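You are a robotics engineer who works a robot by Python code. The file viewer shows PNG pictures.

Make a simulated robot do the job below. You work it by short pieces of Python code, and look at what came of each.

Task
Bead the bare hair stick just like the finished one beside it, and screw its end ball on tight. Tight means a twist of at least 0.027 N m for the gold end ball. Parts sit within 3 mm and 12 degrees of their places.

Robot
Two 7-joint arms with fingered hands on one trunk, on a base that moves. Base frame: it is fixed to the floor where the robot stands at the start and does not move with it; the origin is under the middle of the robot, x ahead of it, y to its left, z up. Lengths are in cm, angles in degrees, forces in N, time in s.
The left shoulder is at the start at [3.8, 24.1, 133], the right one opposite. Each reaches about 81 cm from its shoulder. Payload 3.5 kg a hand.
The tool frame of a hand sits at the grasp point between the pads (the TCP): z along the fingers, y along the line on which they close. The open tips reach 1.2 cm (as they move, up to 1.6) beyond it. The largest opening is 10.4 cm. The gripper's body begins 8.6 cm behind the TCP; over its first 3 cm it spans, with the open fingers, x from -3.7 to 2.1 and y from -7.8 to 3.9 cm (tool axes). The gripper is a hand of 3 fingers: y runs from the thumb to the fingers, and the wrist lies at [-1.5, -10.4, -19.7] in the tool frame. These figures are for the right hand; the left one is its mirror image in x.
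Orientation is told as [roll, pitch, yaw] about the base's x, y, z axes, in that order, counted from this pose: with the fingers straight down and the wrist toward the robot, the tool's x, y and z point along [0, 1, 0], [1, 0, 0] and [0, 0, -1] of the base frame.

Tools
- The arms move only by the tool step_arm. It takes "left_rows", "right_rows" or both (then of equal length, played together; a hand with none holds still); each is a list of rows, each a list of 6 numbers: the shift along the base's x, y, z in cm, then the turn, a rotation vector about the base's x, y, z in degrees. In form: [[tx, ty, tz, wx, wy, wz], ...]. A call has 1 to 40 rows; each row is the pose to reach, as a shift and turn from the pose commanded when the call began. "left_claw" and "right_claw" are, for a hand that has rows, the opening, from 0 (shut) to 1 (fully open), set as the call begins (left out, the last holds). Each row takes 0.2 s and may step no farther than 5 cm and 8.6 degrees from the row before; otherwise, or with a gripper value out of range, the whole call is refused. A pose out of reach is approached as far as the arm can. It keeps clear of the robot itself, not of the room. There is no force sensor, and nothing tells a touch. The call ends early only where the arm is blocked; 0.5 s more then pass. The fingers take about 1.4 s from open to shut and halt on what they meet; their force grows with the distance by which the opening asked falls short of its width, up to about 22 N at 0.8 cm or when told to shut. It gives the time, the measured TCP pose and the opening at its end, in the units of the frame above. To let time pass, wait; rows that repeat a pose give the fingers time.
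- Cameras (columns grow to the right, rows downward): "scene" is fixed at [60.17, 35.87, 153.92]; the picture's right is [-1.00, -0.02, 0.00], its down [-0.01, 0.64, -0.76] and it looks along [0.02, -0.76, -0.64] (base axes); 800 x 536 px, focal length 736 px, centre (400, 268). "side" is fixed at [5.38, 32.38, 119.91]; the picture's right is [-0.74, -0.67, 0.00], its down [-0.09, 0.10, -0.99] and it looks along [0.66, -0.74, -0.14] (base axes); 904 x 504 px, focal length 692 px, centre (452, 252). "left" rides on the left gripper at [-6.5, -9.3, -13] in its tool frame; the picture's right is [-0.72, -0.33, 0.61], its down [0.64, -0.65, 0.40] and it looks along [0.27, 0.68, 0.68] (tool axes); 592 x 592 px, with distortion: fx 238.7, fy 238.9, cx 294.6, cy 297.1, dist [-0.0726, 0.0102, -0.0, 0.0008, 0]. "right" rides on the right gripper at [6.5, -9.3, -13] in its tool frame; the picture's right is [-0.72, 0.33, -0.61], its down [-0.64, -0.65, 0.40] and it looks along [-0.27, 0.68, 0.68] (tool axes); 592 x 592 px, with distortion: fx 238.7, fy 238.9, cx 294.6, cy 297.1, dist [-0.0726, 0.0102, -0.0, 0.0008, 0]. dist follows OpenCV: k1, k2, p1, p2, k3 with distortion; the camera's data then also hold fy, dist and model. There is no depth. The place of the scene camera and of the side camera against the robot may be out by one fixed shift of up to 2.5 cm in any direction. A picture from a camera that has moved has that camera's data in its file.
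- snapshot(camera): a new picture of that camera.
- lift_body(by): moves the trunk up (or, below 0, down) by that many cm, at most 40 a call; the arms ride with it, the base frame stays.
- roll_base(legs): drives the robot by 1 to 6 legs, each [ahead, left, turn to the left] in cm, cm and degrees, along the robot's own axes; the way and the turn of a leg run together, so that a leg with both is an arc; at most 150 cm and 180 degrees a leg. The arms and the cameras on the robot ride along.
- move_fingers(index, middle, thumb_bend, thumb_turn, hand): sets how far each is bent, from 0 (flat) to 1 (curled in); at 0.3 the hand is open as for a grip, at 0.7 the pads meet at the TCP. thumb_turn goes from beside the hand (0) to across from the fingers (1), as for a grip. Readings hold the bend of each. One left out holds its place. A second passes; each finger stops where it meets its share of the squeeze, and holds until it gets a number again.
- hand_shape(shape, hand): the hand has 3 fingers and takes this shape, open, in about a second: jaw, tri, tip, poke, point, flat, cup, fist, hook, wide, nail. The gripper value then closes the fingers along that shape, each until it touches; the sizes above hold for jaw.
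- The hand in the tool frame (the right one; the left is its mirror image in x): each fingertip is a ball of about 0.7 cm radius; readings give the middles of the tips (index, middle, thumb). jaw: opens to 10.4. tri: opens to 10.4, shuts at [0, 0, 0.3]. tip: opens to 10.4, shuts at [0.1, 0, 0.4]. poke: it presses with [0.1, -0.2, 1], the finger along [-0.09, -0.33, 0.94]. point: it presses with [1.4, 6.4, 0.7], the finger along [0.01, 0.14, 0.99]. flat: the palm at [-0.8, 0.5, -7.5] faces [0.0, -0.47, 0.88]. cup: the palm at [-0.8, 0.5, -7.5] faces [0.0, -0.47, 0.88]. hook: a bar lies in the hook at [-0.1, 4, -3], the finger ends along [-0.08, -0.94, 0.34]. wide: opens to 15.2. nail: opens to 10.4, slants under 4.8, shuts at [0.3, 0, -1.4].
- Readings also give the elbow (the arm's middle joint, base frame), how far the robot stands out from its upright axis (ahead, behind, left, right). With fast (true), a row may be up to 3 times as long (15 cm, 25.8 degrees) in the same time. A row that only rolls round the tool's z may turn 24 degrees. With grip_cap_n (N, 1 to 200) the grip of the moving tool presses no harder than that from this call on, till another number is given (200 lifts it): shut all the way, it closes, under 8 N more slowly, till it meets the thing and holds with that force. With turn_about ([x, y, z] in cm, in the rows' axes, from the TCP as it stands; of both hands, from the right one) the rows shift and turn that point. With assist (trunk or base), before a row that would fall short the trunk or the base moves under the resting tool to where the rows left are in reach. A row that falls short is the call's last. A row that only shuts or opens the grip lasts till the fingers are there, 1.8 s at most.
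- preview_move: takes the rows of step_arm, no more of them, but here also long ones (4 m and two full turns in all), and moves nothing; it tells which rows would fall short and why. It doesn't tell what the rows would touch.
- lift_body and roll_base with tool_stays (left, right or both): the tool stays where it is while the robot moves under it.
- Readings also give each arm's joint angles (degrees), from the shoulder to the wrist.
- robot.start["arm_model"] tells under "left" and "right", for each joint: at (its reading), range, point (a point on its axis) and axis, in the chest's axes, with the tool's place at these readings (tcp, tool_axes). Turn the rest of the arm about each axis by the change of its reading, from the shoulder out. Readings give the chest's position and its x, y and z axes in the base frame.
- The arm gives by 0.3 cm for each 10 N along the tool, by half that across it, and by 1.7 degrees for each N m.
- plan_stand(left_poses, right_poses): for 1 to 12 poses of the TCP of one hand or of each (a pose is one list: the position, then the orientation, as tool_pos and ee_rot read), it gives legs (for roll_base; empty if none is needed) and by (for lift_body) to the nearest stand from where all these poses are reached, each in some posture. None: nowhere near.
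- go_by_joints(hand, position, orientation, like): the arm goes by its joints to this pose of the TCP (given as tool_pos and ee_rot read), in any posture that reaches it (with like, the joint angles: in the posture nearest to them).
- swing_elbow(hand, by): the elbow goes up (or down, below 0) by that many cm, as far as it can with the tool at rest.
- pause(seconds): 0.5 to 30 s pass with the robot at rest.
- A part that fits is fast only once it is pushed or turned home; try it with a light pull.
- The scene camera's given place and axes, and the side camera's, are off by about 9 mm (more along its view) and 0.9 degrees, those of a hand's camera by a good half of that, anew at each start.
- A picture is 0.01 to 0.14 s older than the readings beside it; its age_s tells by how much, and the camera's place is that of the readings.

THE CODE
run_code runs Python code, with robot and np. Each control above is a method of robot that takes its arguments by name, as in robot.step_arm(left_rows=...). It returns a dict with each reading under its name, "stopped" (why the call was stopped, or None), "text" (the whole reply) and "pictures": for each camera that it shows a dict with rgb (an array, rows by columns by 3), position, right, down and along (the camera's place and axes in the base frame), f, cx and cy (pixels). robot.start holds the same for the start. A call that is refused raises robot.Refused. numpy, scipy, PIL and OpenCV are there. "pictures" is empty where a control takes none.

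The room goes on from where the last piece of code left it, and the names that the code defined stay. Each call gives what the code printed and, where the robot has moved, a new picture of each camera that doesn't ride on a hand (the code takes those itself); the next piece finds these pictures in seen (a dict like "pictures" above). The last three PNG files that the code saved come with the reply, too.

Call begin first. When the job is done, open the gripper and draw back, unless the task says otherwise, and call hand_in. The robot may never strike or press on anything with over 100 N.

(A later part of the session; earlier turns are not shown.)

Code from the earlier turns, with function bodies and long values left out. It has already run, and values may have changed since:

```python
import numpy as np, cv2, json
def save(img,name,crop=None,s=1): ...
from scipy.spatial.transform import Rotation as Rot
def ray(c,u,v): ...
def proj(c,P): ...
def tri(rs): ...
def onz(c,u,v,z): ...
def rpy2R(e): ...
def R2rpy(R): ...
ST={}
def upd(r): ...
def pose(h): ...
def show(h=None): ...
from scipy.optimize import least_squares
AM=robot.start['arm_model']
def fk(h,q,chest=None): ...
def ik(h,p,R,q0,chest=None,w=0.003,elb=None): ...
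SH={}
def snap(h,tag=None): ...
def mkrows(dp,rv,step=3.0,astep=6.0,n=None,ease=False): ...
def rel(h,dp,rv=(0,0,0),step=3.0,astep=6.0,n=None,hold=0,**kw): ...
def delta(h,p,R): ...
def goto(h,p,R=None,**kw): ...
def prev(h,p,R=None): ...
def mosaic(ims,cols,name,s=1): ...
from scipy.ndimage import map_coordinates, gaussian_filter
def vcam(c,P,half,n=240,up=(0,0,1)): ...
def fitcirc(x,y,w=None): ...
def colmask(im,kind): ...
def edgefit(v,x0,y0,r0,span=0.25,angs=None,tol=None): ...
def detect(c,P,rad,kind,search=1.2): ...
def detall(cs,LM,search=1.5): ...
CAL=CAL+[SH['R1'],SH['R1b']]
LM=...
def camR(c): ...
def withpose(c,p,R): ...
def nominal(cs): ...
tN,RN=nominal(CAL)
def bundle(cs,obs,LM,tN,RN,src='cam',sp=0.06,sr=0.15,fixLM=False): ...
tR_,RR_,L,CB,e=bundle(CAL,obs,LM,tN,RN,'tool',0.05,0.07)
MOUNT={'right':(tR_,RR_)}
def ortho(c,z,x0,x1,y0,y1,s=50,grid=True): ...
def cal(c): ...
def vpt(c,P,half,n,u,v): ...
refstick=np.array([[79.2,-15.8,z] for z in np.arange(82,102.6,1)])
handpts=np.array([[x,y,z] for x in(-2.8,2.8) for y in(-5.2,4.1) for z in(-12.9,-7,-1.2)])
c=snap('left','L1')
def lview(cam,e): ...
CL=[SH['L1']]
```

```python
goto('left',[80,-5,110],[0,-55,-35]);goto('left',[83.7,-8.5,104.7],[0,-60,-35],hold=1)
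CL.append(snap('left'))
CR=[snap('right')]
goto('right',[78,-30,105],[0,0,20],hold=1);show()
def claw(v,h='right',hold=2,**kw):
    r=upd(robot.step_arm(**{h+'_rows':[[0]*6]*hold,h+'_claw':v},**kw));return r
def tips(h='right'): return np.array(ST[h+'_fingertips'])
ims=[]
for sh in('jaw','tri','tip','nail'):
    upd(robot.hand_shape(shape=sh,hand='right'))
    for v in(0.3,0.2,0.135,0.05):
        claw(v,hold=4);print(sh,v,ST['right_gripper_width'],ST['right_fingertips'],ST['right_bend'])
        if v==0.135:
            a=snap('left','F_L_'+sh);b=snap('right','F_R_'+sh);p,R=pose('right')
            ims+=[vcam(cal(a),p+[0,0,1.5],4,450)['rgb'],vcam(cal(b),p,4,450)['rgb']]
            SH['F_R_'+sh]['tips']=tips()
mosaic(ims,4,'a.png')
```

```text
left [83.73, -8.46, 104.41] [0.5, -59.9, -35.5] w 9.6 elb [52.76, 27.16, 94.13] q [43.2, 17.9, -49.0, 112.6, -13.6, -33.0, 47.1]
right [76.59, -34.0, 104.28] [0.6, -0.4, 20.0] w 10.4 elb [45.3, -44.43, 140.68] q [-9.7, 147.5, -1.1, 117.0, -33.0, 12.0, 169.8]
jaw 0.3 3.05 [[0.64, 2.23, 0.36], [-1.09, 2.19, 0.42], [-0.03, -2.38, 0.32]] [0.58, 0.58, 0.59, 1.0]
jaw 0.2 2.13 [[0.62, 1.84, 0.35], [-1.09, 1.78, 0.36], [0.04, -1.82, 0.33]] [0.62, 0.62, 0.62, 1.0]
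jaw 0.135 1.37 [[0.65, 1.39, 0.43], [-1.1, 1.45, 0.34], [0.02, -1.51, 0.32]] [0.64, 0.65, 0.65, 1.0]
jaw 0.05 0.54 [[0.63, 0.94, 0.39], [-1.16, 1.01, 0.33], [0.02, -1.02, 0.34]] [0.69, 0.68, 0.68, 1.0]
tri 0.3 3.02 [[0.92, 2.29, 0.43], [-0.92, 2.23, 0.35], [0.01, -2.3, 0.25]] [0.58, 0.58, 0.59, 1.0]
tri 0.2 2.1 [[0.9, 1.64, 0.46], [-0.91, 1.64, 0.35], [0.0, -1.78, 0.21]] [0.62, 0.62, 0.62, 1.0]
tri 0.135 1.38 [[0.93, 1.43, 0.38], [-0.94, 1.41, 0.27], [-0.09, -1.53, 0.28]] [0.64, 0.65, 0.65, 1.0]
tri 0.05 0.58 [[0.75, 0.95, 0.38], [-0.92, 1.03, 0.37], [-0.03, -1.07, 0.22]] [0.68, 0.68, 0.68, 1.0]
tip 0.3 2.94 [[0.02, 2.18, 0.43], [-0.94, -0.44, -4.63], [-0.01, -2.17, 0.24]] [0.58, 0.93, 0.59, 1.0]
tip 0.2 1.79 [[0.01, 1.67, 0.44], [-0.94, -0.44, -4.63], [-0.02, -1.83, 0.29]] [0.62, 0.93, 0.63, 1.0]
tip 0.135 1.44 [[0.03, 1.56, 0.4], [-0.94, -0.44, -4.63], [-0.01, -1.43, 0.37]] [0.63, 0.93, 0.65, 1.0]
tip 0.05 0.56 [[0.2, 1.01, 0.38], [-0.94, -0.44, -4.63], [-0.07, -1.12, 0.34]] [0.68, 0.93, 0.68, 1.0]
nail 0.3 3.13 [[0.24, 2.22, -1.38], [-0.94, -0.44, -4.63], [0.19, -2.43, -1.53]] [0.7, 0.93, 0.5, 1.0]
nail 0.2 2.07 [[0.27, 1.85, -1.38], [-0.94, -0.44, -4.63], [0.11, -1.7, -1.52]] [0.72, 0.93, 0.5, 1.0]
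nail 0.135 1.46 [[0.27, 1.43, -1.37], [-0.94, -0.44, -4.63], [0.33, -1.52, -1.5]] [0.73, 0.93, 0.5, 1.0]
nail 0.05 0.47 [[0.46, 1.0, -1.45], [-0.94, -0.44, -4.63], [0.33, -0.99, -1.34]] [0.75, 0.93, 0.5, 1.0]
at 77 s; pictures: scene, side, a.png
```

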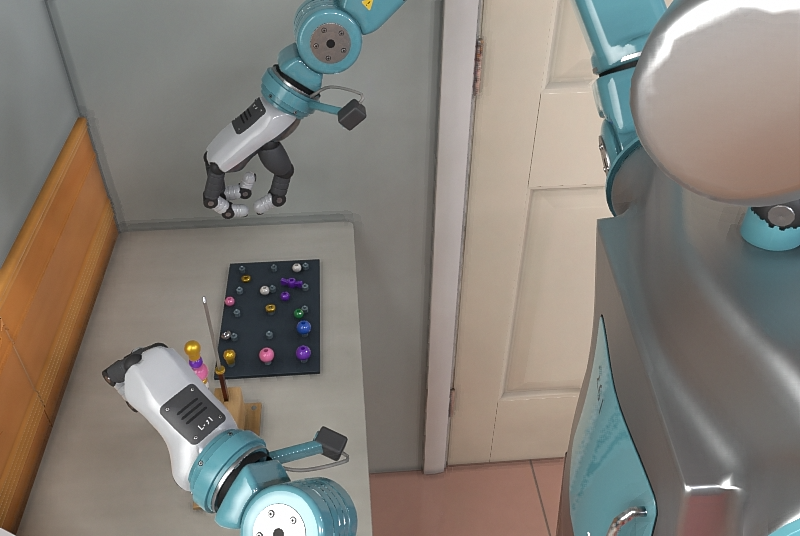

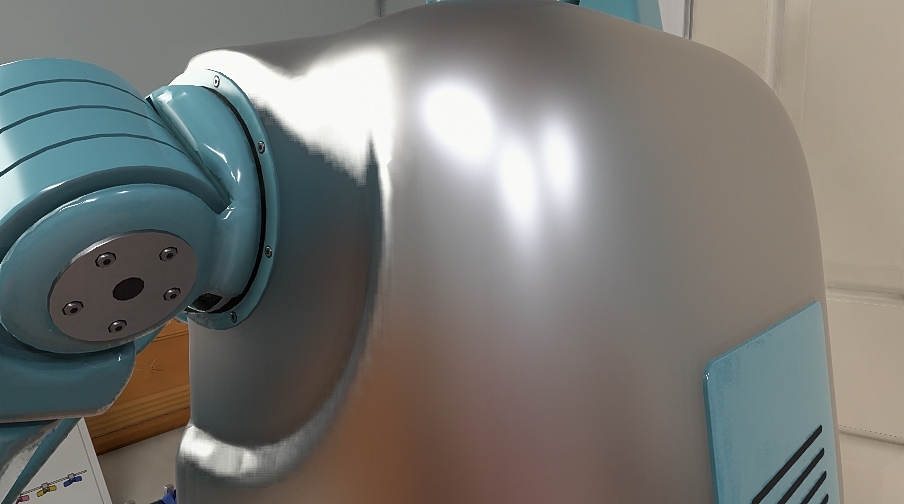

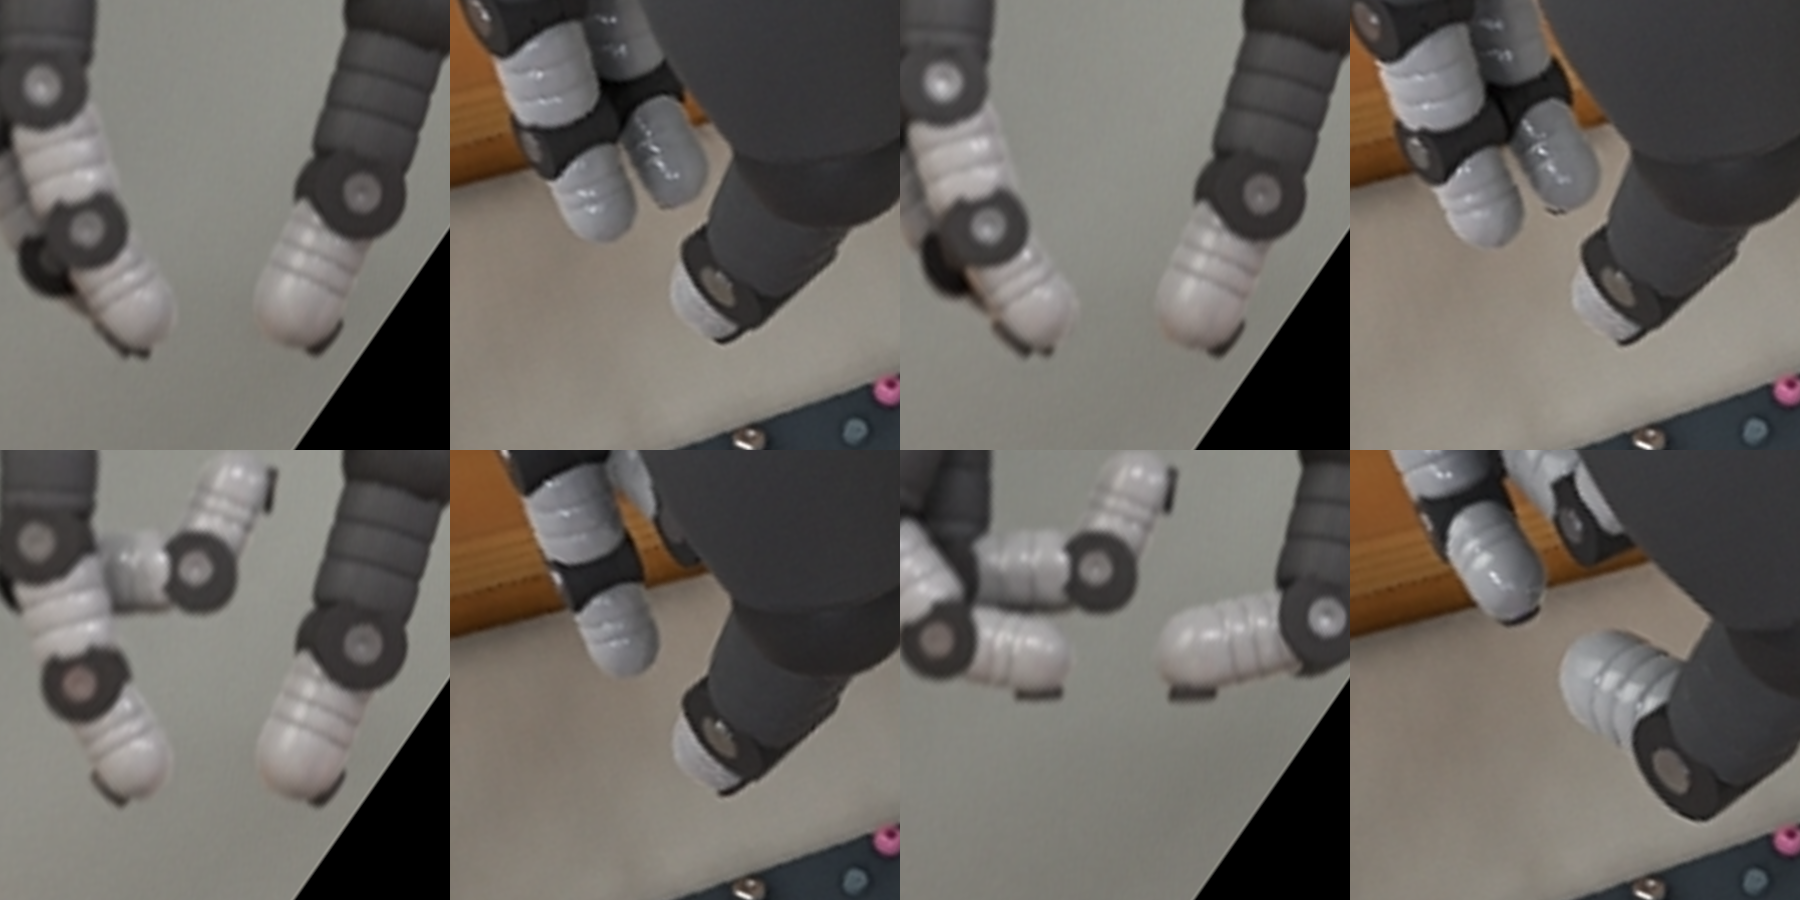

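```python
show('right')
rg=np.array(AM['right']['range'])
def ikelb(h,p,R,ez,q0):
    rg=np.array(AM[h]['range'])
    def f(q):
        a,B,P=fk(h,q)
        return np.r_[a-p,Rot.from_matrix(B@R.T).as_rotvec()*20,0.1*(P[3][2]-ez),(q-q0)*0.0005]
    s=least_squares(f,np.clip(q0,rg[:,0]+3,rg[:,1]-3),bounds=(rg[:,0]+1,rg[:,1]-1))
    return s.x,np.linalg.norm(s.fun[:6]),fk(h,s.x)[2]
for P_ in([81,-24.3,102],[77,-48,79.5]):
  for yaw in(-60,-30,0,30,60):
    for ez in ((115,125,135) if P_[2]>90 else (105,115,125)):
        q,err,P=ikelb('right',np.array(P_,float),rpy2R([0,0,yaw]),ez,np.array([20,70,50,100,0,-50,60.]))
        print(P_,yaw,ez,'err %.2f'%err,q.round(),P[3].round())
```

```text
right [76.61, -33.99, 104.28] [0.6, -0.4, 20.0] w 0.47 elb [45.3, -44.43, 140.68] q [-9.7, 147.5, -1.1, 117.0, -32.9, 12.0, 169.8]
[81, -24.3, 102] -60 115 err 0.08 [ 105.   31.  -90.  100.   65. -114.  122.] [ 62. -41. 120.]
[81, -24.3, 102] -60 125 err 0.00 [ 116.   30. -105.  100.   75. -104.  125.] [ 61. -40. 125.]
[81, -24.3, 102] -60 135 err 0.00 [ 139.   16. -138.  100.   96.  -78.  128.] [ 58. -35. 135.]
[81, -24.3, 102] -30 115 err 0.00 [  91.   39.  -72.  111.   51. -108.   90.] [ 60. -45. 115.]
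[81, -24.3, 102] -30 125 err 0.00 [ 118.   40. -106.  111.   66.  -89.  102.] [ 58. -45. 125.]
[81, -24.3, 102] -30 135 err 0.00 [ 142.   27. -138.  111.   81.  -64.  109.] [ 56. -40. 135.]
[81, -24.3, 102] 0 115 err 0.00 [ 90.  49. -71. 114.  57. -87.  61.] [ 56. -49. 115.]
[81, -24.3, 102] 0 125 err 0.00 [ 122.   49. -110.  114.   67.  -67.   72.] [ 55. -49. 125.]
[81, -24.3, 102] 0 135 err 0.00 [ 147.   35. -144.  114.   77.  -43.   81.] [ 54. -44. 135.]
[81, -24.3, 102] 30 115 err 0.00 [ 89.  54. -69. 109.  74. -70.  24.] [ 54. -51. 115.]
[81, -24.3, 102] 30 125 err 0.00 [ 124.   53. -115.  109.   86.  -48.   29.] [ 53. -51. 125.]
[81, -24.3, 102] 30 135 err 0.02 [ 146.   41. -146.  109.  101.  -28.   27.] [ 53. -46. 133.]
[81, -24.3, 102] 60 115 err 0.02 [-65. 127.  76.  96. 113. -53. -23.] [ 54. -50. 122.]
[81, -24.3, 102] 60 125 err 0.00 [-56. 129.  63.  96. 121. -48. -27.] [ 54. -50. 125.]
[81, -24.3, 102] 60 135 err 0.02 [-35. 145.  27.  96. 163. -33. -56.] [ 54. -44. 134.]
[77, -48, 79.5] -60 105 err 0.00 [ 47.  60. -57. 100.  28. -85.  99.] [ 47. -53. 105.]
[77, -48, 79.5] -60 115 err 0.00 [  96.   60. -122.  100.   43.  -70.  120.] [ 52. -53. 115.]
[77, -48, 79.5] -60 125 err 0.03 [ 111.   52. -146.  100.   49.  -61.  130.] [ 54. -51. 119.]
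[77, -48, 79.5] -30 105 err 0.00 [ 31.  65. -40. 103.  29. -64.  69.] [ 42. -55. 105.]
[77, -48, 79.5] -30 115 err 0.00 [  95.   70. -121.  103.   34.  -50.   95.] [ 47. -56. 115.]
[77, -48, 79.5] -30 125 err 0.03 [ 113.   63. -146.  103.   33.  -45.  107.] [ 50. -54. 119.]
[77, -48, 79.5] 0 105 err 0.00 [ 20.  67. -26.  98.  51. -46.  24.] [ 40. -55. 105.]
[77, -48, 79.5] 0 115 err 0.00 [  93.   75. -119.   98.   48.  -26.   52.] [ 44. -57. 115.]
[77, -48, 79.5] 0 125 err 0.03 [ 113.   70. -146.   98.   41.  -20.   68.] [ 47. -56. 118.]
[77, -48, 79.5] 30 105 err 0.00 [ 27.  65. -28.  84.  86. -47. -33.] [ 41. -55. 105.]
[77, -48, 79.5] 30 115 err 0.00 [  93.   73. -119.   84.  122.  -23.  -43.] [ 46. -56. 115.]
[77, -48, 79.5] 30 125 err 0.03 [ 111.   68. -146.   84.  148.  -17.  -62.] [ 48. -55. 118.]
[77, -48, 79.5] 60 105 err 0.00 [ 44.  60. -39.  65. 104. -67. -75.] [ 46. -53. 105.]
[77, -48, 79.5] 60 115 err 0.00 [  96.   63. -127.   65.  156.  -46.  -95.] [ 50. -54. 115.]
[77, -48, 79.5] 60 125 err 0.14 [ 102.   61. -137.   66.  163.  -45.  -99.] [ 51. -53. 116.]
at 77 s; pictures: none, as the robot has not moved
```

```python
upd(robot.hand_shape(shape='tri',hand='right'));claw(0.3)
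goto('right',[77,-40,100],[0,0,0],hold=1);show('right')
for i in range(3):
    dz=113-ST['right_elbow'][2]
    if abs(dz)<3: break
    r=upd(robot.swing_elbow(hand='right',by=float(max(dz,-14))));show('right')
print(r['text'])
```

```text
right [76.63, -35.04, 103.78] [0.9, 0.0, 18.2] w 3.11 elb [45.52, -44.44, 140.79] q [-10.0, 147.3, -2.6, 116.8, -32.5, 11.3, 170.0]
right [76.64, -35.05, 103.78] [0.8, 0.0, 18.2] w 3.11 elb [45.24, -44.36, 140.46] q [-10.0, 147.4, -2.6, 116.8, -32.5, 11.3, 170.0]
right [76.64, -35.06, 103.78] [0.8, 0.0, 18.2] w 3.11 elb [45.55, -44.39, 140.3] q [-10.0, 147.4, -2.6, 116.8, -32.5, 11.3, 170.0]
right [76.64, -35.06, 103.78] [0.8, 0.0, 18.2] w 3.11 elb [45.55, -44.39, 140.3] q [-10.0, 147.4, -2.6, 116.8, -32.5, 11.3, 170.0]
t: 82.6
left_tool_pos: [83.74, -8.44, 104.42]
left_ee_rot: [0.6, -60.0, -35.5]
left_gripper_width: 9.6
left_shape: fist
left_bend: [1.0, 1.0, 0.85, 0.85]
left_fingertips: [[-0.54, -0.48, -5.83], [1.04, -0.69, -5.77], [-1.97, 1.78, -1.97]]
left_joint angles: [43.2, 17.9, -49.0, 112.6, -13.6, -33.0, 47.1]
left_elbow: [52.76, 27.16, 94.13]
right_tool_pos: [76.64, -35.06, 103.78]
right_ee_rot: [0.8, 0.0, 18.2]
right_gripper_width: 3.11
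right_shape: tri
right_bend: [0.58, 0.58, 0.59, 1.0]
right_fingertips: [[0.85, 2.18, 0.36], [-0.93, 2.18, 0.32], [0.01, -2.33, 0.3]]
right_joint angles: [-10.0, 147.4, -2.6, 116.8, -32.5, 11.3, 170.0]
right_elbow: [45.55, -44.39, 140.3]
right hand out of reach, approached as far as the arm can: row 1
trunk travel left (down, up): [-27.0, 48.4]
robot x, y, heading: [26.75, -3.79, -0.1]
stands out: [57.5, 24.0, 38.1, 47.3]
chest position: [32.57, -3.96, 117.65]
chest axes: [[0.9884, 0.0017, -0.1521], [-0.0017, 1.0, 0.0], [0.1521, 0.0003, 0.9884]]
at 83 s; pictures: scene, side
```

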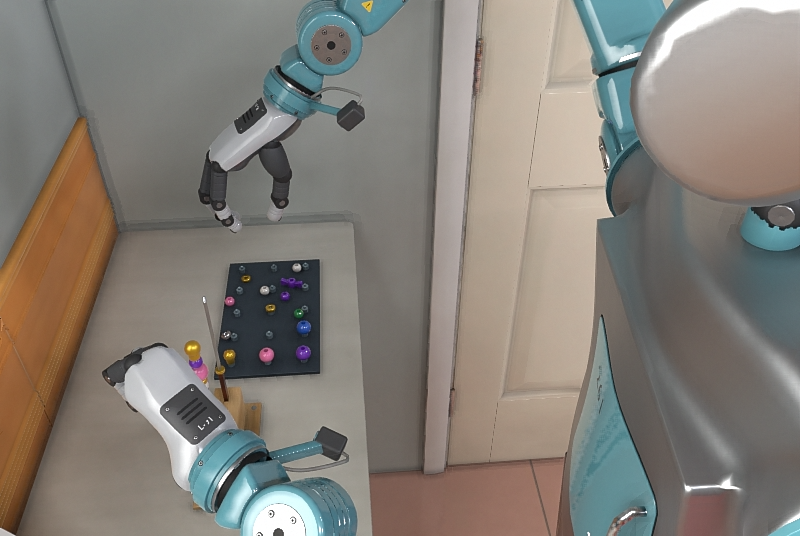

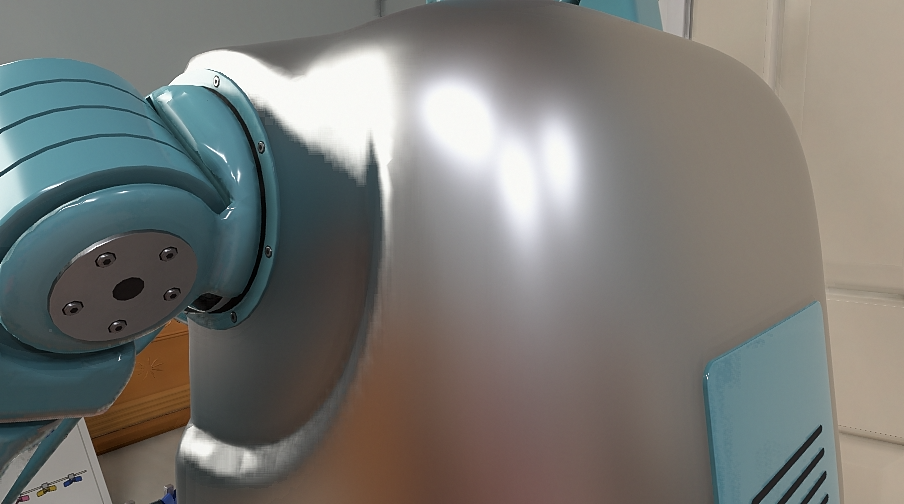

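```python
def jpath(h,qa,qb,n=8):
    out=[]
    for s in np.linspace(0,1,n):
        p,R,P=fk(h,qa+(qb-qa)*s);out.append(np.r_[p,R2rpy(R),P[3]])
    return np.array(out)
qa=np.array(ST['right_joint angles'])
Pm=np.array([76,-42,98.]);Rm=rpy2R([0,0,0])
hops=[]
q=qa
for ez,seed in[(134,[-10,130,-10,120,50,-15,80]),(124,[30,100,-40,120,50,-45,60]),(114,[60,70,-50,120,50,-70,50])]:
    q2,err,P=ikelb('right',Pm,Rm,ez,np.array(seed,float))
    print(q2.round(),err,P[3]);print(jpath('right',q,q2,6).round(1));hops.append(q2);q=q2
```

```text
[-13. 129.  -2. 119.  72. -24.  62.] 0.00013304814479003012 [ 44.21 -51.42 134.  ]
[[ 76.7 -35.  103.8   0.8  -0.   18.3  45.5 -44.4 140.4]
 [ 78.6 -34.  104.4   4.1  -7.9  17.5  45.3 -45.9 139.3]
 [ 80.3 -35.2 104.6   4.5 -13.3  13.3  45.1 -47.4 138.1]
 [ 80.8 -37.8 103.6   3.  -14.1   7.5  44.9 -48.8 136.8]
 [ 79.4 -40.5 101.2   1.   -9.4   2.4  44.6 -50.2 135.4]
 [ 76.  -42.   98.   -0.   -0.   -0.   44.2 -51.4 134. ]]
[ 150.   78. -146.  118.   69.  -52.   47.] 0.030941188599552836 [ 41.53 -57.12 122.06]
[[ 76.  -42.   98.   -0.   -0.   -0.   44.2 -51.4 134. ]
 [ 71.7 -53.  100.    3.4  -4.2 -17.4  34.5 -55.1 130.9]
 [ 69.5 -53.4  96.4  12.6  -1.9 -23.6  30.7 -57.4 123.6]
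 [ 71.6 -47.2  93.6  18.1   0.9 -17.6  33.2 -58.3 117.8]
 [ 74.5 -41.4  94.3  14.1   0.8  -6.6  38.5 -58.1 117.2]
 [ 76.  -42.   98.   -0.    0.1  -0.   41.5 -57.1 122.1]]
[ 57.  80. -43. 119.  64. -68.  39.] 4.441537716083724e-05 [ 41.49 -57.32 114.  ]
[[ 76.  -42.   98.   -0.    0.1  -0.   41.5 -57.1 122.1]
 [ 76.6 -40.2  97.9  -0.2   0.1   2.6  42.7 -57.  120.5]
 [ 76.9 -39.2  97.9   0.1  -0.    3.9  43.3 -57.  118.7]
 [ 76.9 -39.1  97.9   0.5  -0.1   3.8  43.3 -57.  116.9]
 [ 76.6 -40.1  97.9   0.5  -0.2   2.4  42.6 -57.1 115.3]
 [ 76.  -42.   98.   -0.    0.   -0.   41.5 -57.3 114. ]]
at 83 s; pictures: none, as the robot has not moved
```

```python
print(jpath('right',hops[0],hops[2],9).round(1))
r=upd(robot.go_by_joints(hand='right',position=[76,-42,98],orientation=[0,0,0],like=[float(x) for x in hops[0]]));show('right')
```

```text
[[ 76.  -42.   98.   -0.   -0.   -0.   44.2 -51.4 134. ]
 [ 75.3 -45.9  99.2  -1.2  -1.9  -4.8  40.9 -53.5 132.5]
 [ 74.3 -48.6  99.6  -1.3  -2.9  -8.5  38.3 -55.2 130.2]
 [ 73.5 -50.   99.3  -0.7  -3.  -10.9  36.6 -56.5 127.4]
 [ 73.2 -50.2  98.6   0.2  -2.5 -11.8  35.7 -57.5 124.2]
 [ 73.3 -49.3  97.9   1.1  -1.7 -11.   35.9 -58.  121.1]
 [ 73.9 -47.5  97.4   1.6  -0.9  -8.7  37.  -58.2 118.2]
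 [ 74.8 -45.   97.4   1.3  -0.3  -4.9  38.9 -58.  115.7]
 [ 76.  -42.   98.   -0.    0.   -0.   41.5 -57.3 114. ]]
right [75.96, -42.04, 98.02] [0.2, -0.1, -0.3] w 3.11 elb [43.67, -52.08, 133.55] q [-12.3, 128.0, -1.1, 118.7, 72.3, -24.9, 61.9]
at 85 s; pictures: scene, side
```

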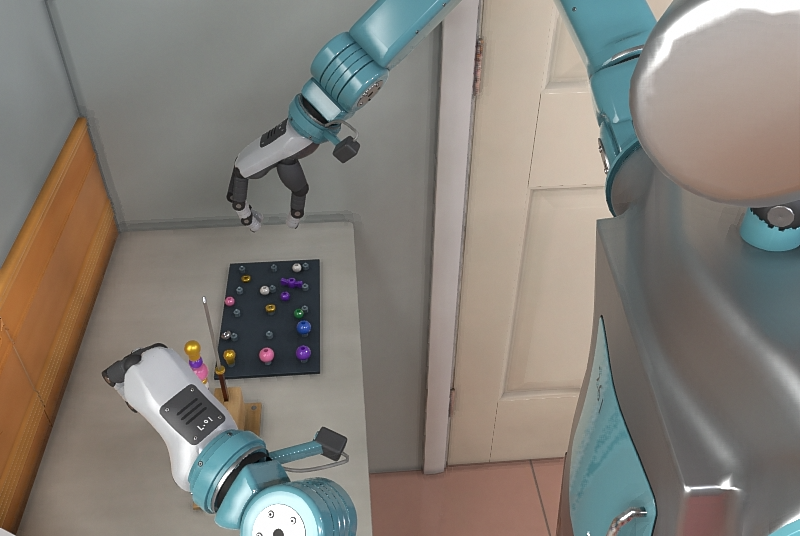

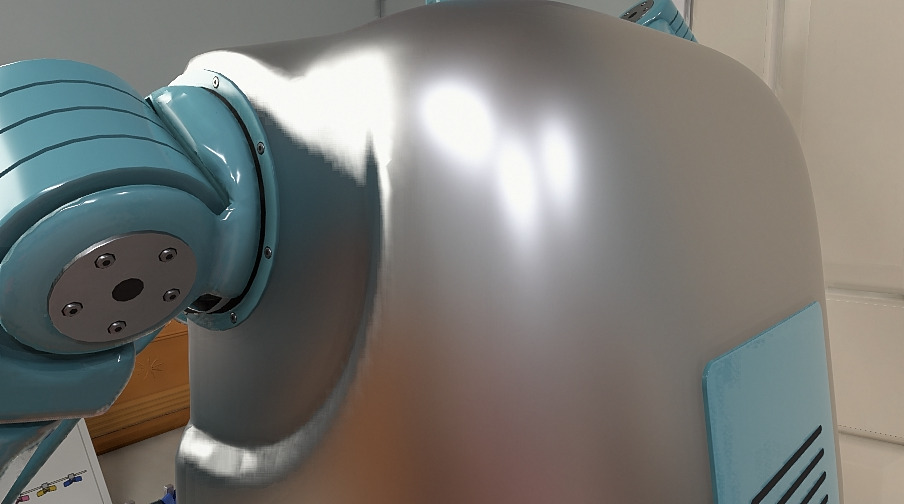

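```python
r=upd(robot.go_by_joints(hand='right',position=[76,-42,98],orientation=[0,0,0],like=[float(x) for x in hops[2]]));show('right')
CR=[]
for p,e in [([77,-38,98],[0,0,20]),([79,-32,100],[0,0,30]),([80,-30,105],[0,0,30]),([81,-24.3,105],[0,0,30]),([81,-24.3,105],[0,0,0]),([83,-27,105],[0,0,55])]:
    goto('right',p,e,hold=1);show('right');CR.append(snap('right'));CL.append(snap('left'))
    if ST['stopped']: break
mosaic([c['rgb'] for c in CR],3,'a.png')
```

```text
right [75.94, -42.01, 98.0] [0.0, -0.1, 0.1] w 3.11 elb [41.69, -57.43, 113.62] q [51.8, 78.5, -37.6, 118.5, 63.5, -69.2, 37.9]
right [77.09, -38.07, 97.95] [-0.1, 0.1, 20.1] w 3.11 elb [43.7, -56.22, 112.15] q [57.3, 73.1, -41.0, 113.9, 73.3, -66.9, 16.1]
right [78.89, -31.81, 100.01] [-0.1, 0.0, 29.7] w 3.11 elb [49.12, -53.6, 110.25] q [64.7, 61.4, -42.4, 111.2, 73.4, -74.8, 11.6]
right [80.17, -30.16, 105.03] [0.1, 0.1, 30.1] w 3.11 elb [52.47, -51.83, 111.28] q [73.5, 55.4, -42.0, 107.5, 74.9, -83.4, 12.7]
right [80.89, -24.24, 104.98] [0.0, 0.0, 30.1] w 3.11 elb [56.18, -48.53, 110.86] q [76.6, 46.4, -45.8, 107.6, 68.8, -86.1, 20.0]
right [80.96, -24.17, 105.05] [0.4, 0.0, -0.3] w 3.11 elb [57.88, -46.74, 111.38] q [80.1, 42.8, -51.2, 113.2, 53.3, -99.3, 54.1]
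right [83.02, -27.03, 105.12] [-0.1, -0.2, 55.2] w 3.11 elb [56.14, -48.14, 111.49] q [78.3, 45.3, -43.6, 89.9, 85.7, -85.3, -18.2]
at 96 s; pictures: scene, side, a.png
```

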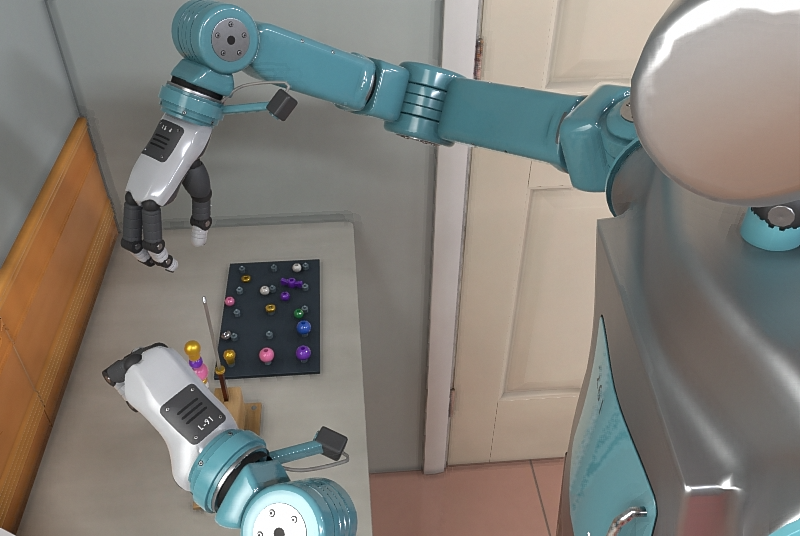

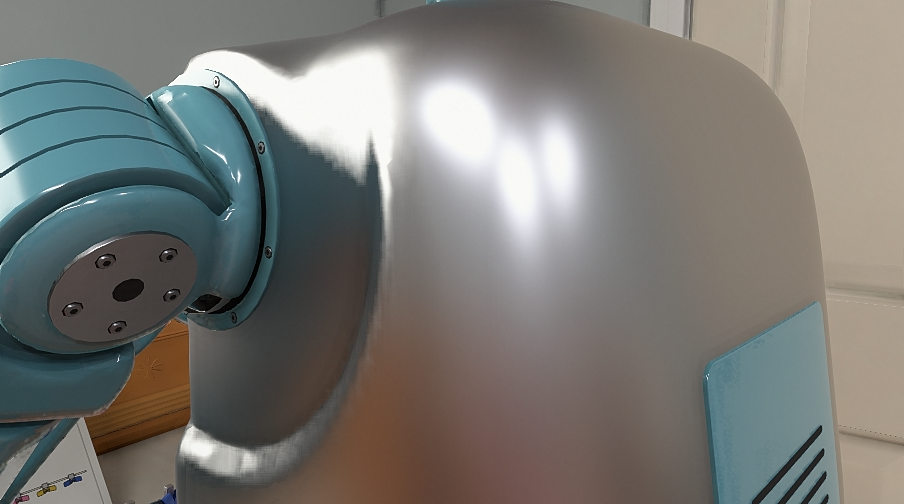

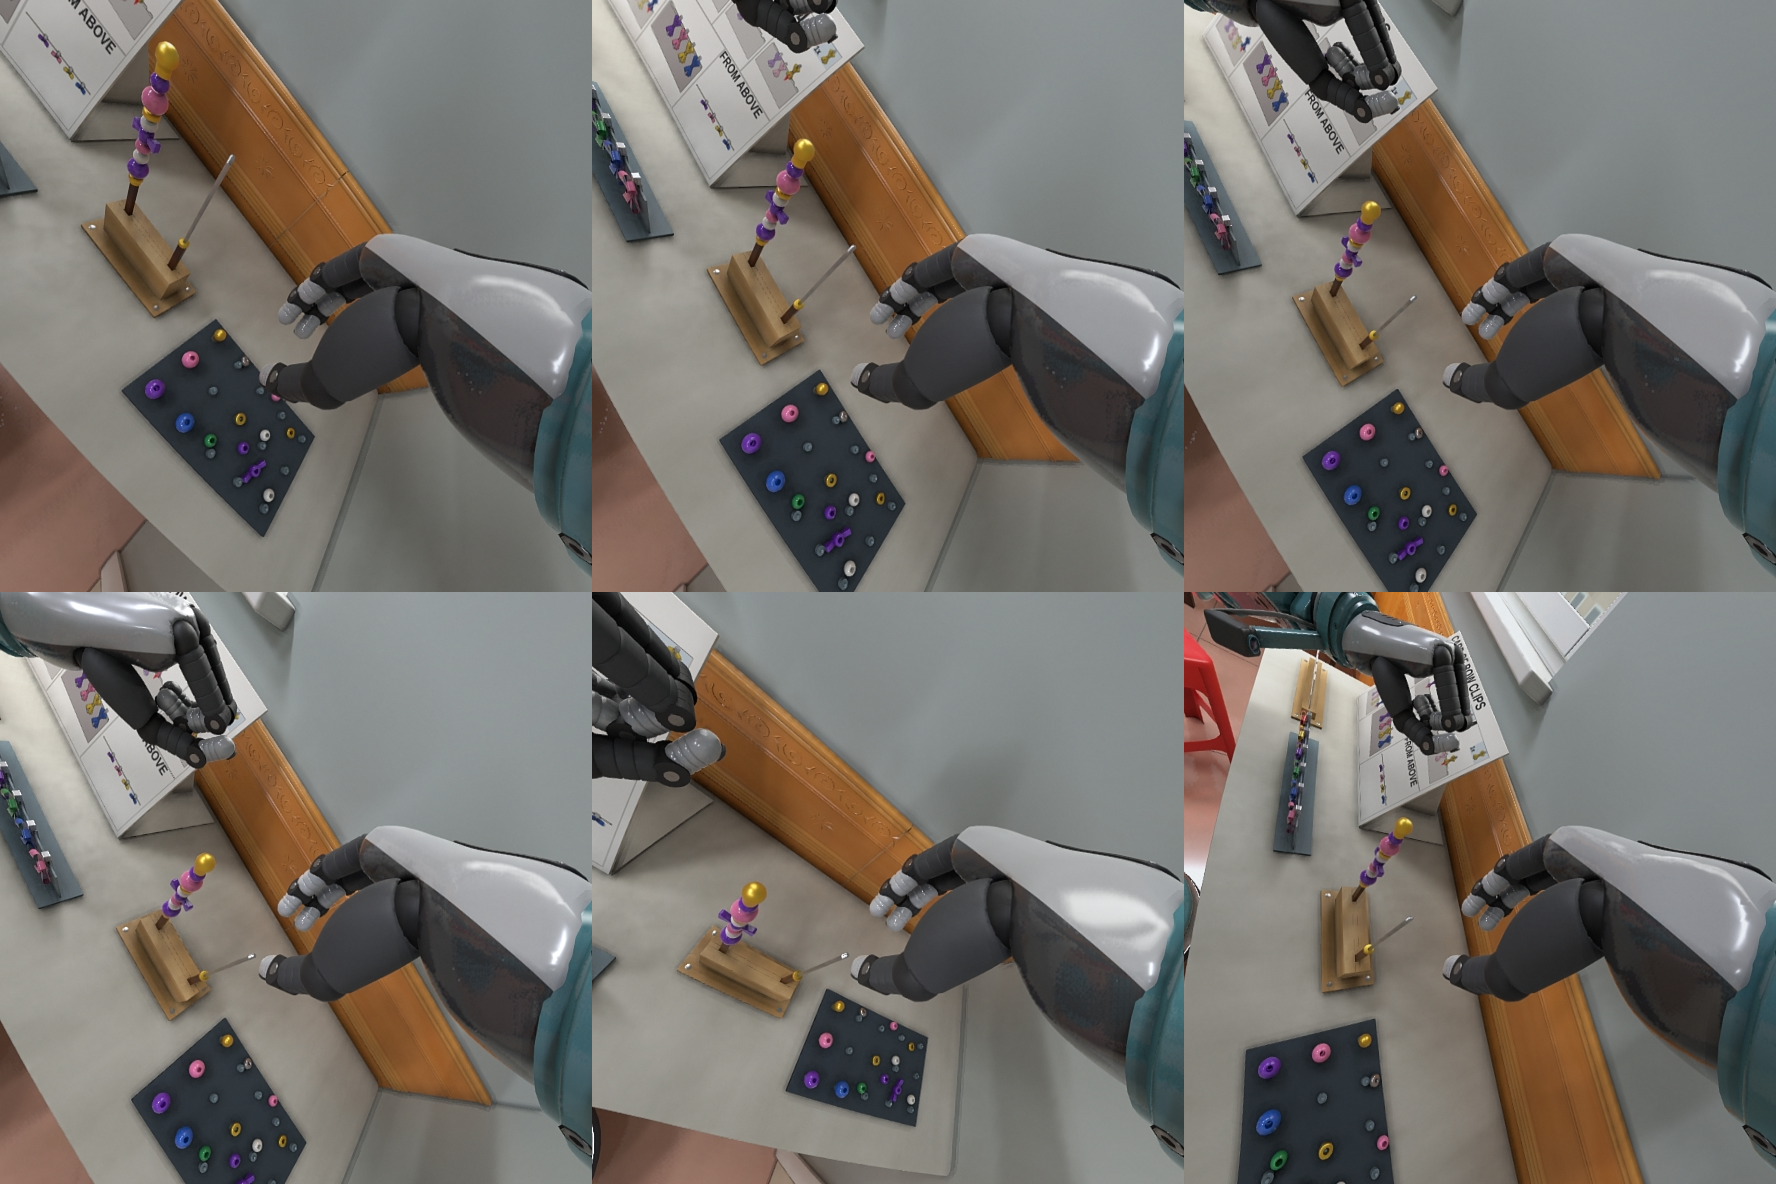

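```python
pb,e=tri([ray(cal(CR[0]),166,54),ray(cal(CR[2]),1371-1184,211),ray(cal(CR[4]),754-592,893-592),ray(cal(CR[5]),1404-1184,827-592)]);print(pb,e)
def detect2(c,P,rad,search=0.5,minq=0.5,angs=None):
    pc=np.array(P)-c['position']
    if pc@c['along']<0.5*np.linalg.norm(pc): return None
    uv=proj(c,P)
    if uv.min()<14 or uv.max()>578: return None
    v=vcam(c,P,rad*1.35+search,200);sc=v['f']/v['d']
    im=gaussian_filter(v['rgb'].astype(float),(1.5,1.5,0))
    gy,gx=np.gradient(im,axis=(0,1))
    th=np.radians(np.arange(0,360,6) if angs is None else angs);r=rad*sc
    k=int(search*sc);g=np.arange(-k,k+1,max(1,k//15));X,Y=np.meshgrid(99.5+g,99.5+g)
    xs=np.clip(np.round(X[...,None]+r*np.cos(th)).astype(int),0,199);ys=np.clip(np.round(Y[...,None]+r*np.sin(th)).astype(int),0,199)
    sc_=np.sqrt(np.linalg.norm(gx[ys,xs]*np.cos(th)[:,None]+gy[ys,xs]*np.sin(th)[:,None],axis=-1)).sum(-1)
    j=np.unravel_index(sc_.argmax(),sc_.shape)
    e=edgefit(v,X[j],Y[j],r,span=0.15,angs=angs)
    if e is None or e[3]<minq or abs(e[2]/r-1)>0.08: return None
    o,d=ray(v,e[0],e[1])
    return dict(uv=proj(c,o+d*10),ang=e[2]/v['f'],q=e[3],v=v,e=e)
LM2={k:(L[k],LM[k][1],LM[k][2]) for k in L}
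REF={'rball':(pb,0.8,'gold'),'rpurple':(pb-[0,0,2.1],0.7,'purple'),'rPink':(pb-[0,0,3.7],1.0,'pink'),'rPurple':(pb-[0,0,11.1],1.0,'purple')}
def detall2(cs,LM,search=0.5,minq=0.55):
    obs=[]
    for i,c in enumerate(cs):
        for k,(P,rad,kind) in LM.items():
            d=detect2(c,P,rad,search,minq)
            if d:
                v=d['v'];x,y,r,_=d['e'];yy,xx=np.mgrid[:200,:200];m=np.hypot(xx-x,yy-y)<r*0.9
                if colmask(v['rgb'],kind)[m].mean()>0.35: obs.append((i,k,d))
    return obs
ALLR=CAL+CR
o2=detall2([cal(c) for c in ALLR],{**LM2,**REF},0.5)
LMall={**LM2,**REF}
print({k:sum(1 for o in o2 if o[1]==k) for k in LMall})
tR2,RR2,L2,CB2,e=bundle(ALLR,o2,LMall,tN,RN,'tool',0.05,0.08)
for k in L2: print(k,L2[k])
print(e[-6:])
```

```text
[ 80.03 -15.92 101.23] [0.03, 0.17, 0.05, 0.09]
{'Pink': 19, 'Purple': 19, 'Blue': 20, 'ball': 21, 'white1': 13, 'white2': 18, 'pink': 17, 'purple': 18, 'green': 23, 'rball': 5, 'rpurple': 3, 'rPink': 5, 'rPurple': 8}
tool cost 67.05521662529706 px rms 0.10266934529136862 mount [-0.13  0.34  0.47 -0.19  0.52 -0.11] +- [0.05 0.04 0.1  0.08 0.1  0.09] pose rms [0.06 0.06 0.03 0.04 0.03 0.05]
Pink [ 77.84 -34.95  80.01]
Purple [ 72.85 -35.46  80.02]
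Blue [ 73.34 -40.45  80.03]
ball [ 82.83 -34.45  80.43]
white1 [ 76.14 -54.75  79.12]
white2 [ 80.4  -49.23  79.12]
pink [ 85.32 -46.67  79.11]
purple [ 77.11 -47.99  79.19]
green [ 74.59 -44.25  79.13]
rball [ 79.9  -15.98 101.24]
rpurple [ 79.91 -15.95  99.31]
rPink [ 79.92 -15.95  97.76]
rPurple [ 79.96 -15.91  90.44]
[[ 0.01  0.03  0.07 -0.01 -0.06  0.04]
 [ 0.03 -0.02  0.03  0.09  0.06 -0.13]
 [-0.04  0.05 -0.    0.03 -0.01 -0.01]
 [ 0.05  0.04  0.03  0.06 -0.02 -0.03]
 [-0.02 -0.04 -0.01 -0.01  0.02 -0.03]
 [ 0.05 -0.14 -0.02 -0.09 -0.05  0.02]]
at 96 s; pictures: none, as the robot has not moved
```

```python
MOUNT['right']=(tR2,RR2)
LMF={k:(L2[k],LMall[k][1],LMall[k][2]) for k in L2}
tNL,RNL=nominal(CL)
MOUNT['left']=(tNL,RNL)
CLs=CL[:9]
o3=detall2([cal(c) for c in CLs],LMF,0.9)
print({k:sum(1 for o in o3 if o[1]==k) for k in LMF})
tL2,RL2,_,CBL,e=bundle(CLs,o3,LMF,tNL,RNL,'tool',0.06,0.1,fixLM=True)
MOUNT['left']=(tL2,RL2)
o3=detall2([cal(c) for c in CLs],LMF,0.4)
tL2,RL2,_,CBL,e=bundle(CLs,o3,LMF,tNL,RNL,'tool',0.06,0.1,fixLM=True);print(e)
MOUNT['left']=(tL2,RL2)
def rodplane(c,xy,zs,search=0.35,w=0.2):
    # lateral offset of the rod centre (cm, along picture right) at the heights zs
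    o=c['position'];a=np.r_[np.array(xy)-o[:2],0];a/=np.linalg.norm(a);r=np.cross(a,[0,0,1])
    s=np.arange(-0.9,0.9001,0.01);out=[]
    for z in zs:
        Z=z+np.linspace(-0.3,0.3,13)
        P=np.r_[xy,0]+s[None,:,None]*r+Z[:,None,None]*np.array([0,0,1.])
        uv=proj(c,P.reshape(-1,3)).reshape(13,-1,2).astype(np.float32)
        if uv.min()<2 or uv.max()>589: out.append((np.nan,np.nan));continue
        pr=cv2.remap(c['rgb'].astype(np.float32),uv[...,0],uv[...,1],cv2.INTER_CUBIC).mean(0)
        g=np.linalg.norm(np.gradient(gaussian_filter(pr,(2,0)),axis=0),axis=1)
        best=(-1,)
        for ww in range(int(w*100)-3,int(w*100)+4):
            for j in range(90-int(search*100),91+int(search*100)):
                v=np.sqrt(g[j-ww]*g[j+ww])
                if v>best[0]: best=(v,s[j],ww/100)
        out.append(best[1:])
    return r[:2],np.array(out)
zs=[91,93,95,97,98.5,99.2]
A=[];B=[]
xy0=np.array([80.75,-24.4])
for c in [CB2[i] for i in(6,13,14,17,18,19,20,21,22)]+[CBL[i] for i in(0,1,2,3,4,8)]:
    r,o=rodplane(c,xy0,zs);print(r,o[:,0],np.nanmedian(o[:,1]));A.append(r);B.append(o[:,0])
A=np.array(A);B=np.array(B)
for j,z in enumerate(zs):
    ok=~np.isnan(B[:,j]);s=least_squares(lambda p:A[ok]@p-B[ok,j],[0,0],loss='cauchy',f_scale=0.02);print(z,xy0+s.x,np.median(np.abs(s.fun)).round(3))
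```

```text
mount scatter [0.05 0.12 0.06] [0.1  0.08 0.05]
{'Pink': 1, 'Purple': 2, 'Blue': 2, 'ball': 3, 'white1': 1, 'white2': 0, 'pink': 0, 'purple': 0, 'green': 1, 'rball': 3, 'rpurple': 3, 'rPink': 7, 'rPurple': 8}
tool cost 25.214602394116195 px rms 0.1304613256003841 mount [-0.09 -0.42 -0.58 -0.42 -0.05  1.01] +- [0.04 0.05 0.05 0.11 0.09 0.07] pose rms [0.03 0.06 0.08 0.03 0.03 0.05]
tool cost 29.867346667420286 px rms 0.15329743450397415 mount [-0.1  -0.4  -0.58 -0.47 -0.03  1.01] +- [0.04 0.05 0.05 0.12 0.09 0.07] pose rms [0.03 0.07 0.08 0.04 0.02 0.05]
[[-0.02 -0.03 -0.07  0.04 -0.03 -0.01]
 [-0.03  0.07  0.05  0.07  0.02 -0.02]
 [ 0.03  0.07  0.03 -0.01  0.01 -0.  ]
 [ 0.01  0.15 -0.03  0.04  0.    0.01]
 [ 0.01  0.01  0.03 -0.03  0.   -0.01]
 [-0.04  0.   -0.14  0.01 -0.04  0.14]
 [-0.04 -0.09 -0.02 -0.    0.02 -0.02]
 [-0.08 -0.08 -0.03 -0.06  0.03 -0.01]
 [ 0.01  0.02  0.16  0.02 -0.01  0.  ]]
[ 0.95 -0.31] [ 0.13  0.04 -0.03  0.03  0.04   nan] 0.2
[ 0.67 -0.74] [-0.01  0.    0.02 -0.02 -0.02 -0.02] 0.19
[ 0.49 -0.87] [-0.05 -0.05 -0.05 -0.05 -0.04 -0.04] 0.19
[ 0.6 -0.8] [-0.04 -0.03 -0.03  0.07 -0.03 -0.03] 0.195
[ 0.44 -0.9 ] [-0.07 -0.06 -0.07 -0.07 -0.07 -0.06] 0.185
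[ 0.38 -0.93] [-0.06 -0.05 -0.05 -0.05 -0.03 -0.04] 0.18
[-0.12 -0.99] [-0.04 -0.07 -0.06 -0.06 -0.05 -0.07] 0.17
[-0.6 -0.8] [-0.16 -0.14 -0.13 -0.12 -0.12 -0.12] 0.19
[ 0.62 -0.78] [-0.03 -0.02 -0.03 -0.02 -0.02 -0.02] 0.18
[-0.76 -0.65] [-0.06 -0.06 -0.04 -0.01 -0.03 -0.01] 0.185
[-0.81 -0.59] [  nan -0.06 -0.04 -0.01 -0.01  0.  ] 0.2
[-0.73 -0.68] [-0.02 -0.01 -0.02  0.02  0.02  0.02] 0.195
[-0.65 -0.76] [-0.08 -0.07 -0.04 -0.03 -0.02 -0.03] 0.195
[-0.61 -0.79] [-0.09 -0.09 -0.06 -0.05 -0.04 -0.04] 0.20500000000000002
[-0.82 -0.58] [  nan -0.07 -0.05 -0.05  0.32  0.33] 0.19
91 [ 80.78 -24.33] 0.014
93 [ 80.79 -24.33] 0.011
95 [ 80.76 -24.34] 0.01
97 [ 80.76 -24.35] 0.014
98.5 [ 80.75 -24.36] 0.011
99.2 [ 80.74 -24.36] 0.014
at 96 s; pictures: none, as the robot has not moved
```

```python
RXY=np.array([80.75,-24.36])
def circ(v,P,r,col=(0,255,0)):
    uv=proj(v,P);d=np.linalg.norm(np.array(P)-v['position'])
    cv2.circle(v['rgb'],(int(round(uv[0]*16)),int(round(uv[1]*16))),int(r/d*v['f']*16),col,1,cv2.LINE_AA,4)
def line(v,A,B,col=(0,255,0)):
    a=proj(v,A);b=proj(v,B);cv2.line(v['rgb'],tuple(int(round(x*16)) for x in a),tuple(int(round(x*16)) for x in b),col,1,cv2.LINE_AA,4)
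def ruler(v,xy,zs,off=0.5,col=(0,255,0)):
    for z in zs:
        P=np.r_[xy,z];r=v['right'];line(v,P+r*off,P+r*(off+0.25),col);line(v,P-r*off,P-r*(off+0.25),col)
        a=proj(v,P+r*(off+0.3));cv2.putText(v['rgb'],'%.1f'%z,(int(a[0]),int(a[1])+4),0,0.4,col,1)
ims=[]
for c in(CBL[2],CBL[8],CB2[17],CB2[13]):
    v=vcam(c,np.r_[RXY,100],1.5,450);ruler(v,RXY,np.arange(99.2,100.9,0.2),0.3);ims.append(v['rgb'])
TIPR=[0.7,0.7,0.85]
tp=np.array([[0.9,2.22,0.36],[-0.92,2.22,0.35],[0,-2.3,0.27]])
for i in(3,4):
    for c in(CB2[17+i],withpose(CBL[8],CBL[8]['position'],camR(CBL[8]))|{'rgb':CL[9+i]['rgb']}):
        cr=CB2[17+i];Rt=camR(cr)@RR2.T;pt=cr['position']-Rt@tR2
        v=vcam(c,pt,3.6,450)
        for t,r in zip(tp,TIPR): circ(v,pt+Rt@t,r)
        ims.append(v['rgb'])
mosaic(ims,4,'a.png')
```

```text
at 96 s; pictures: a.png
```

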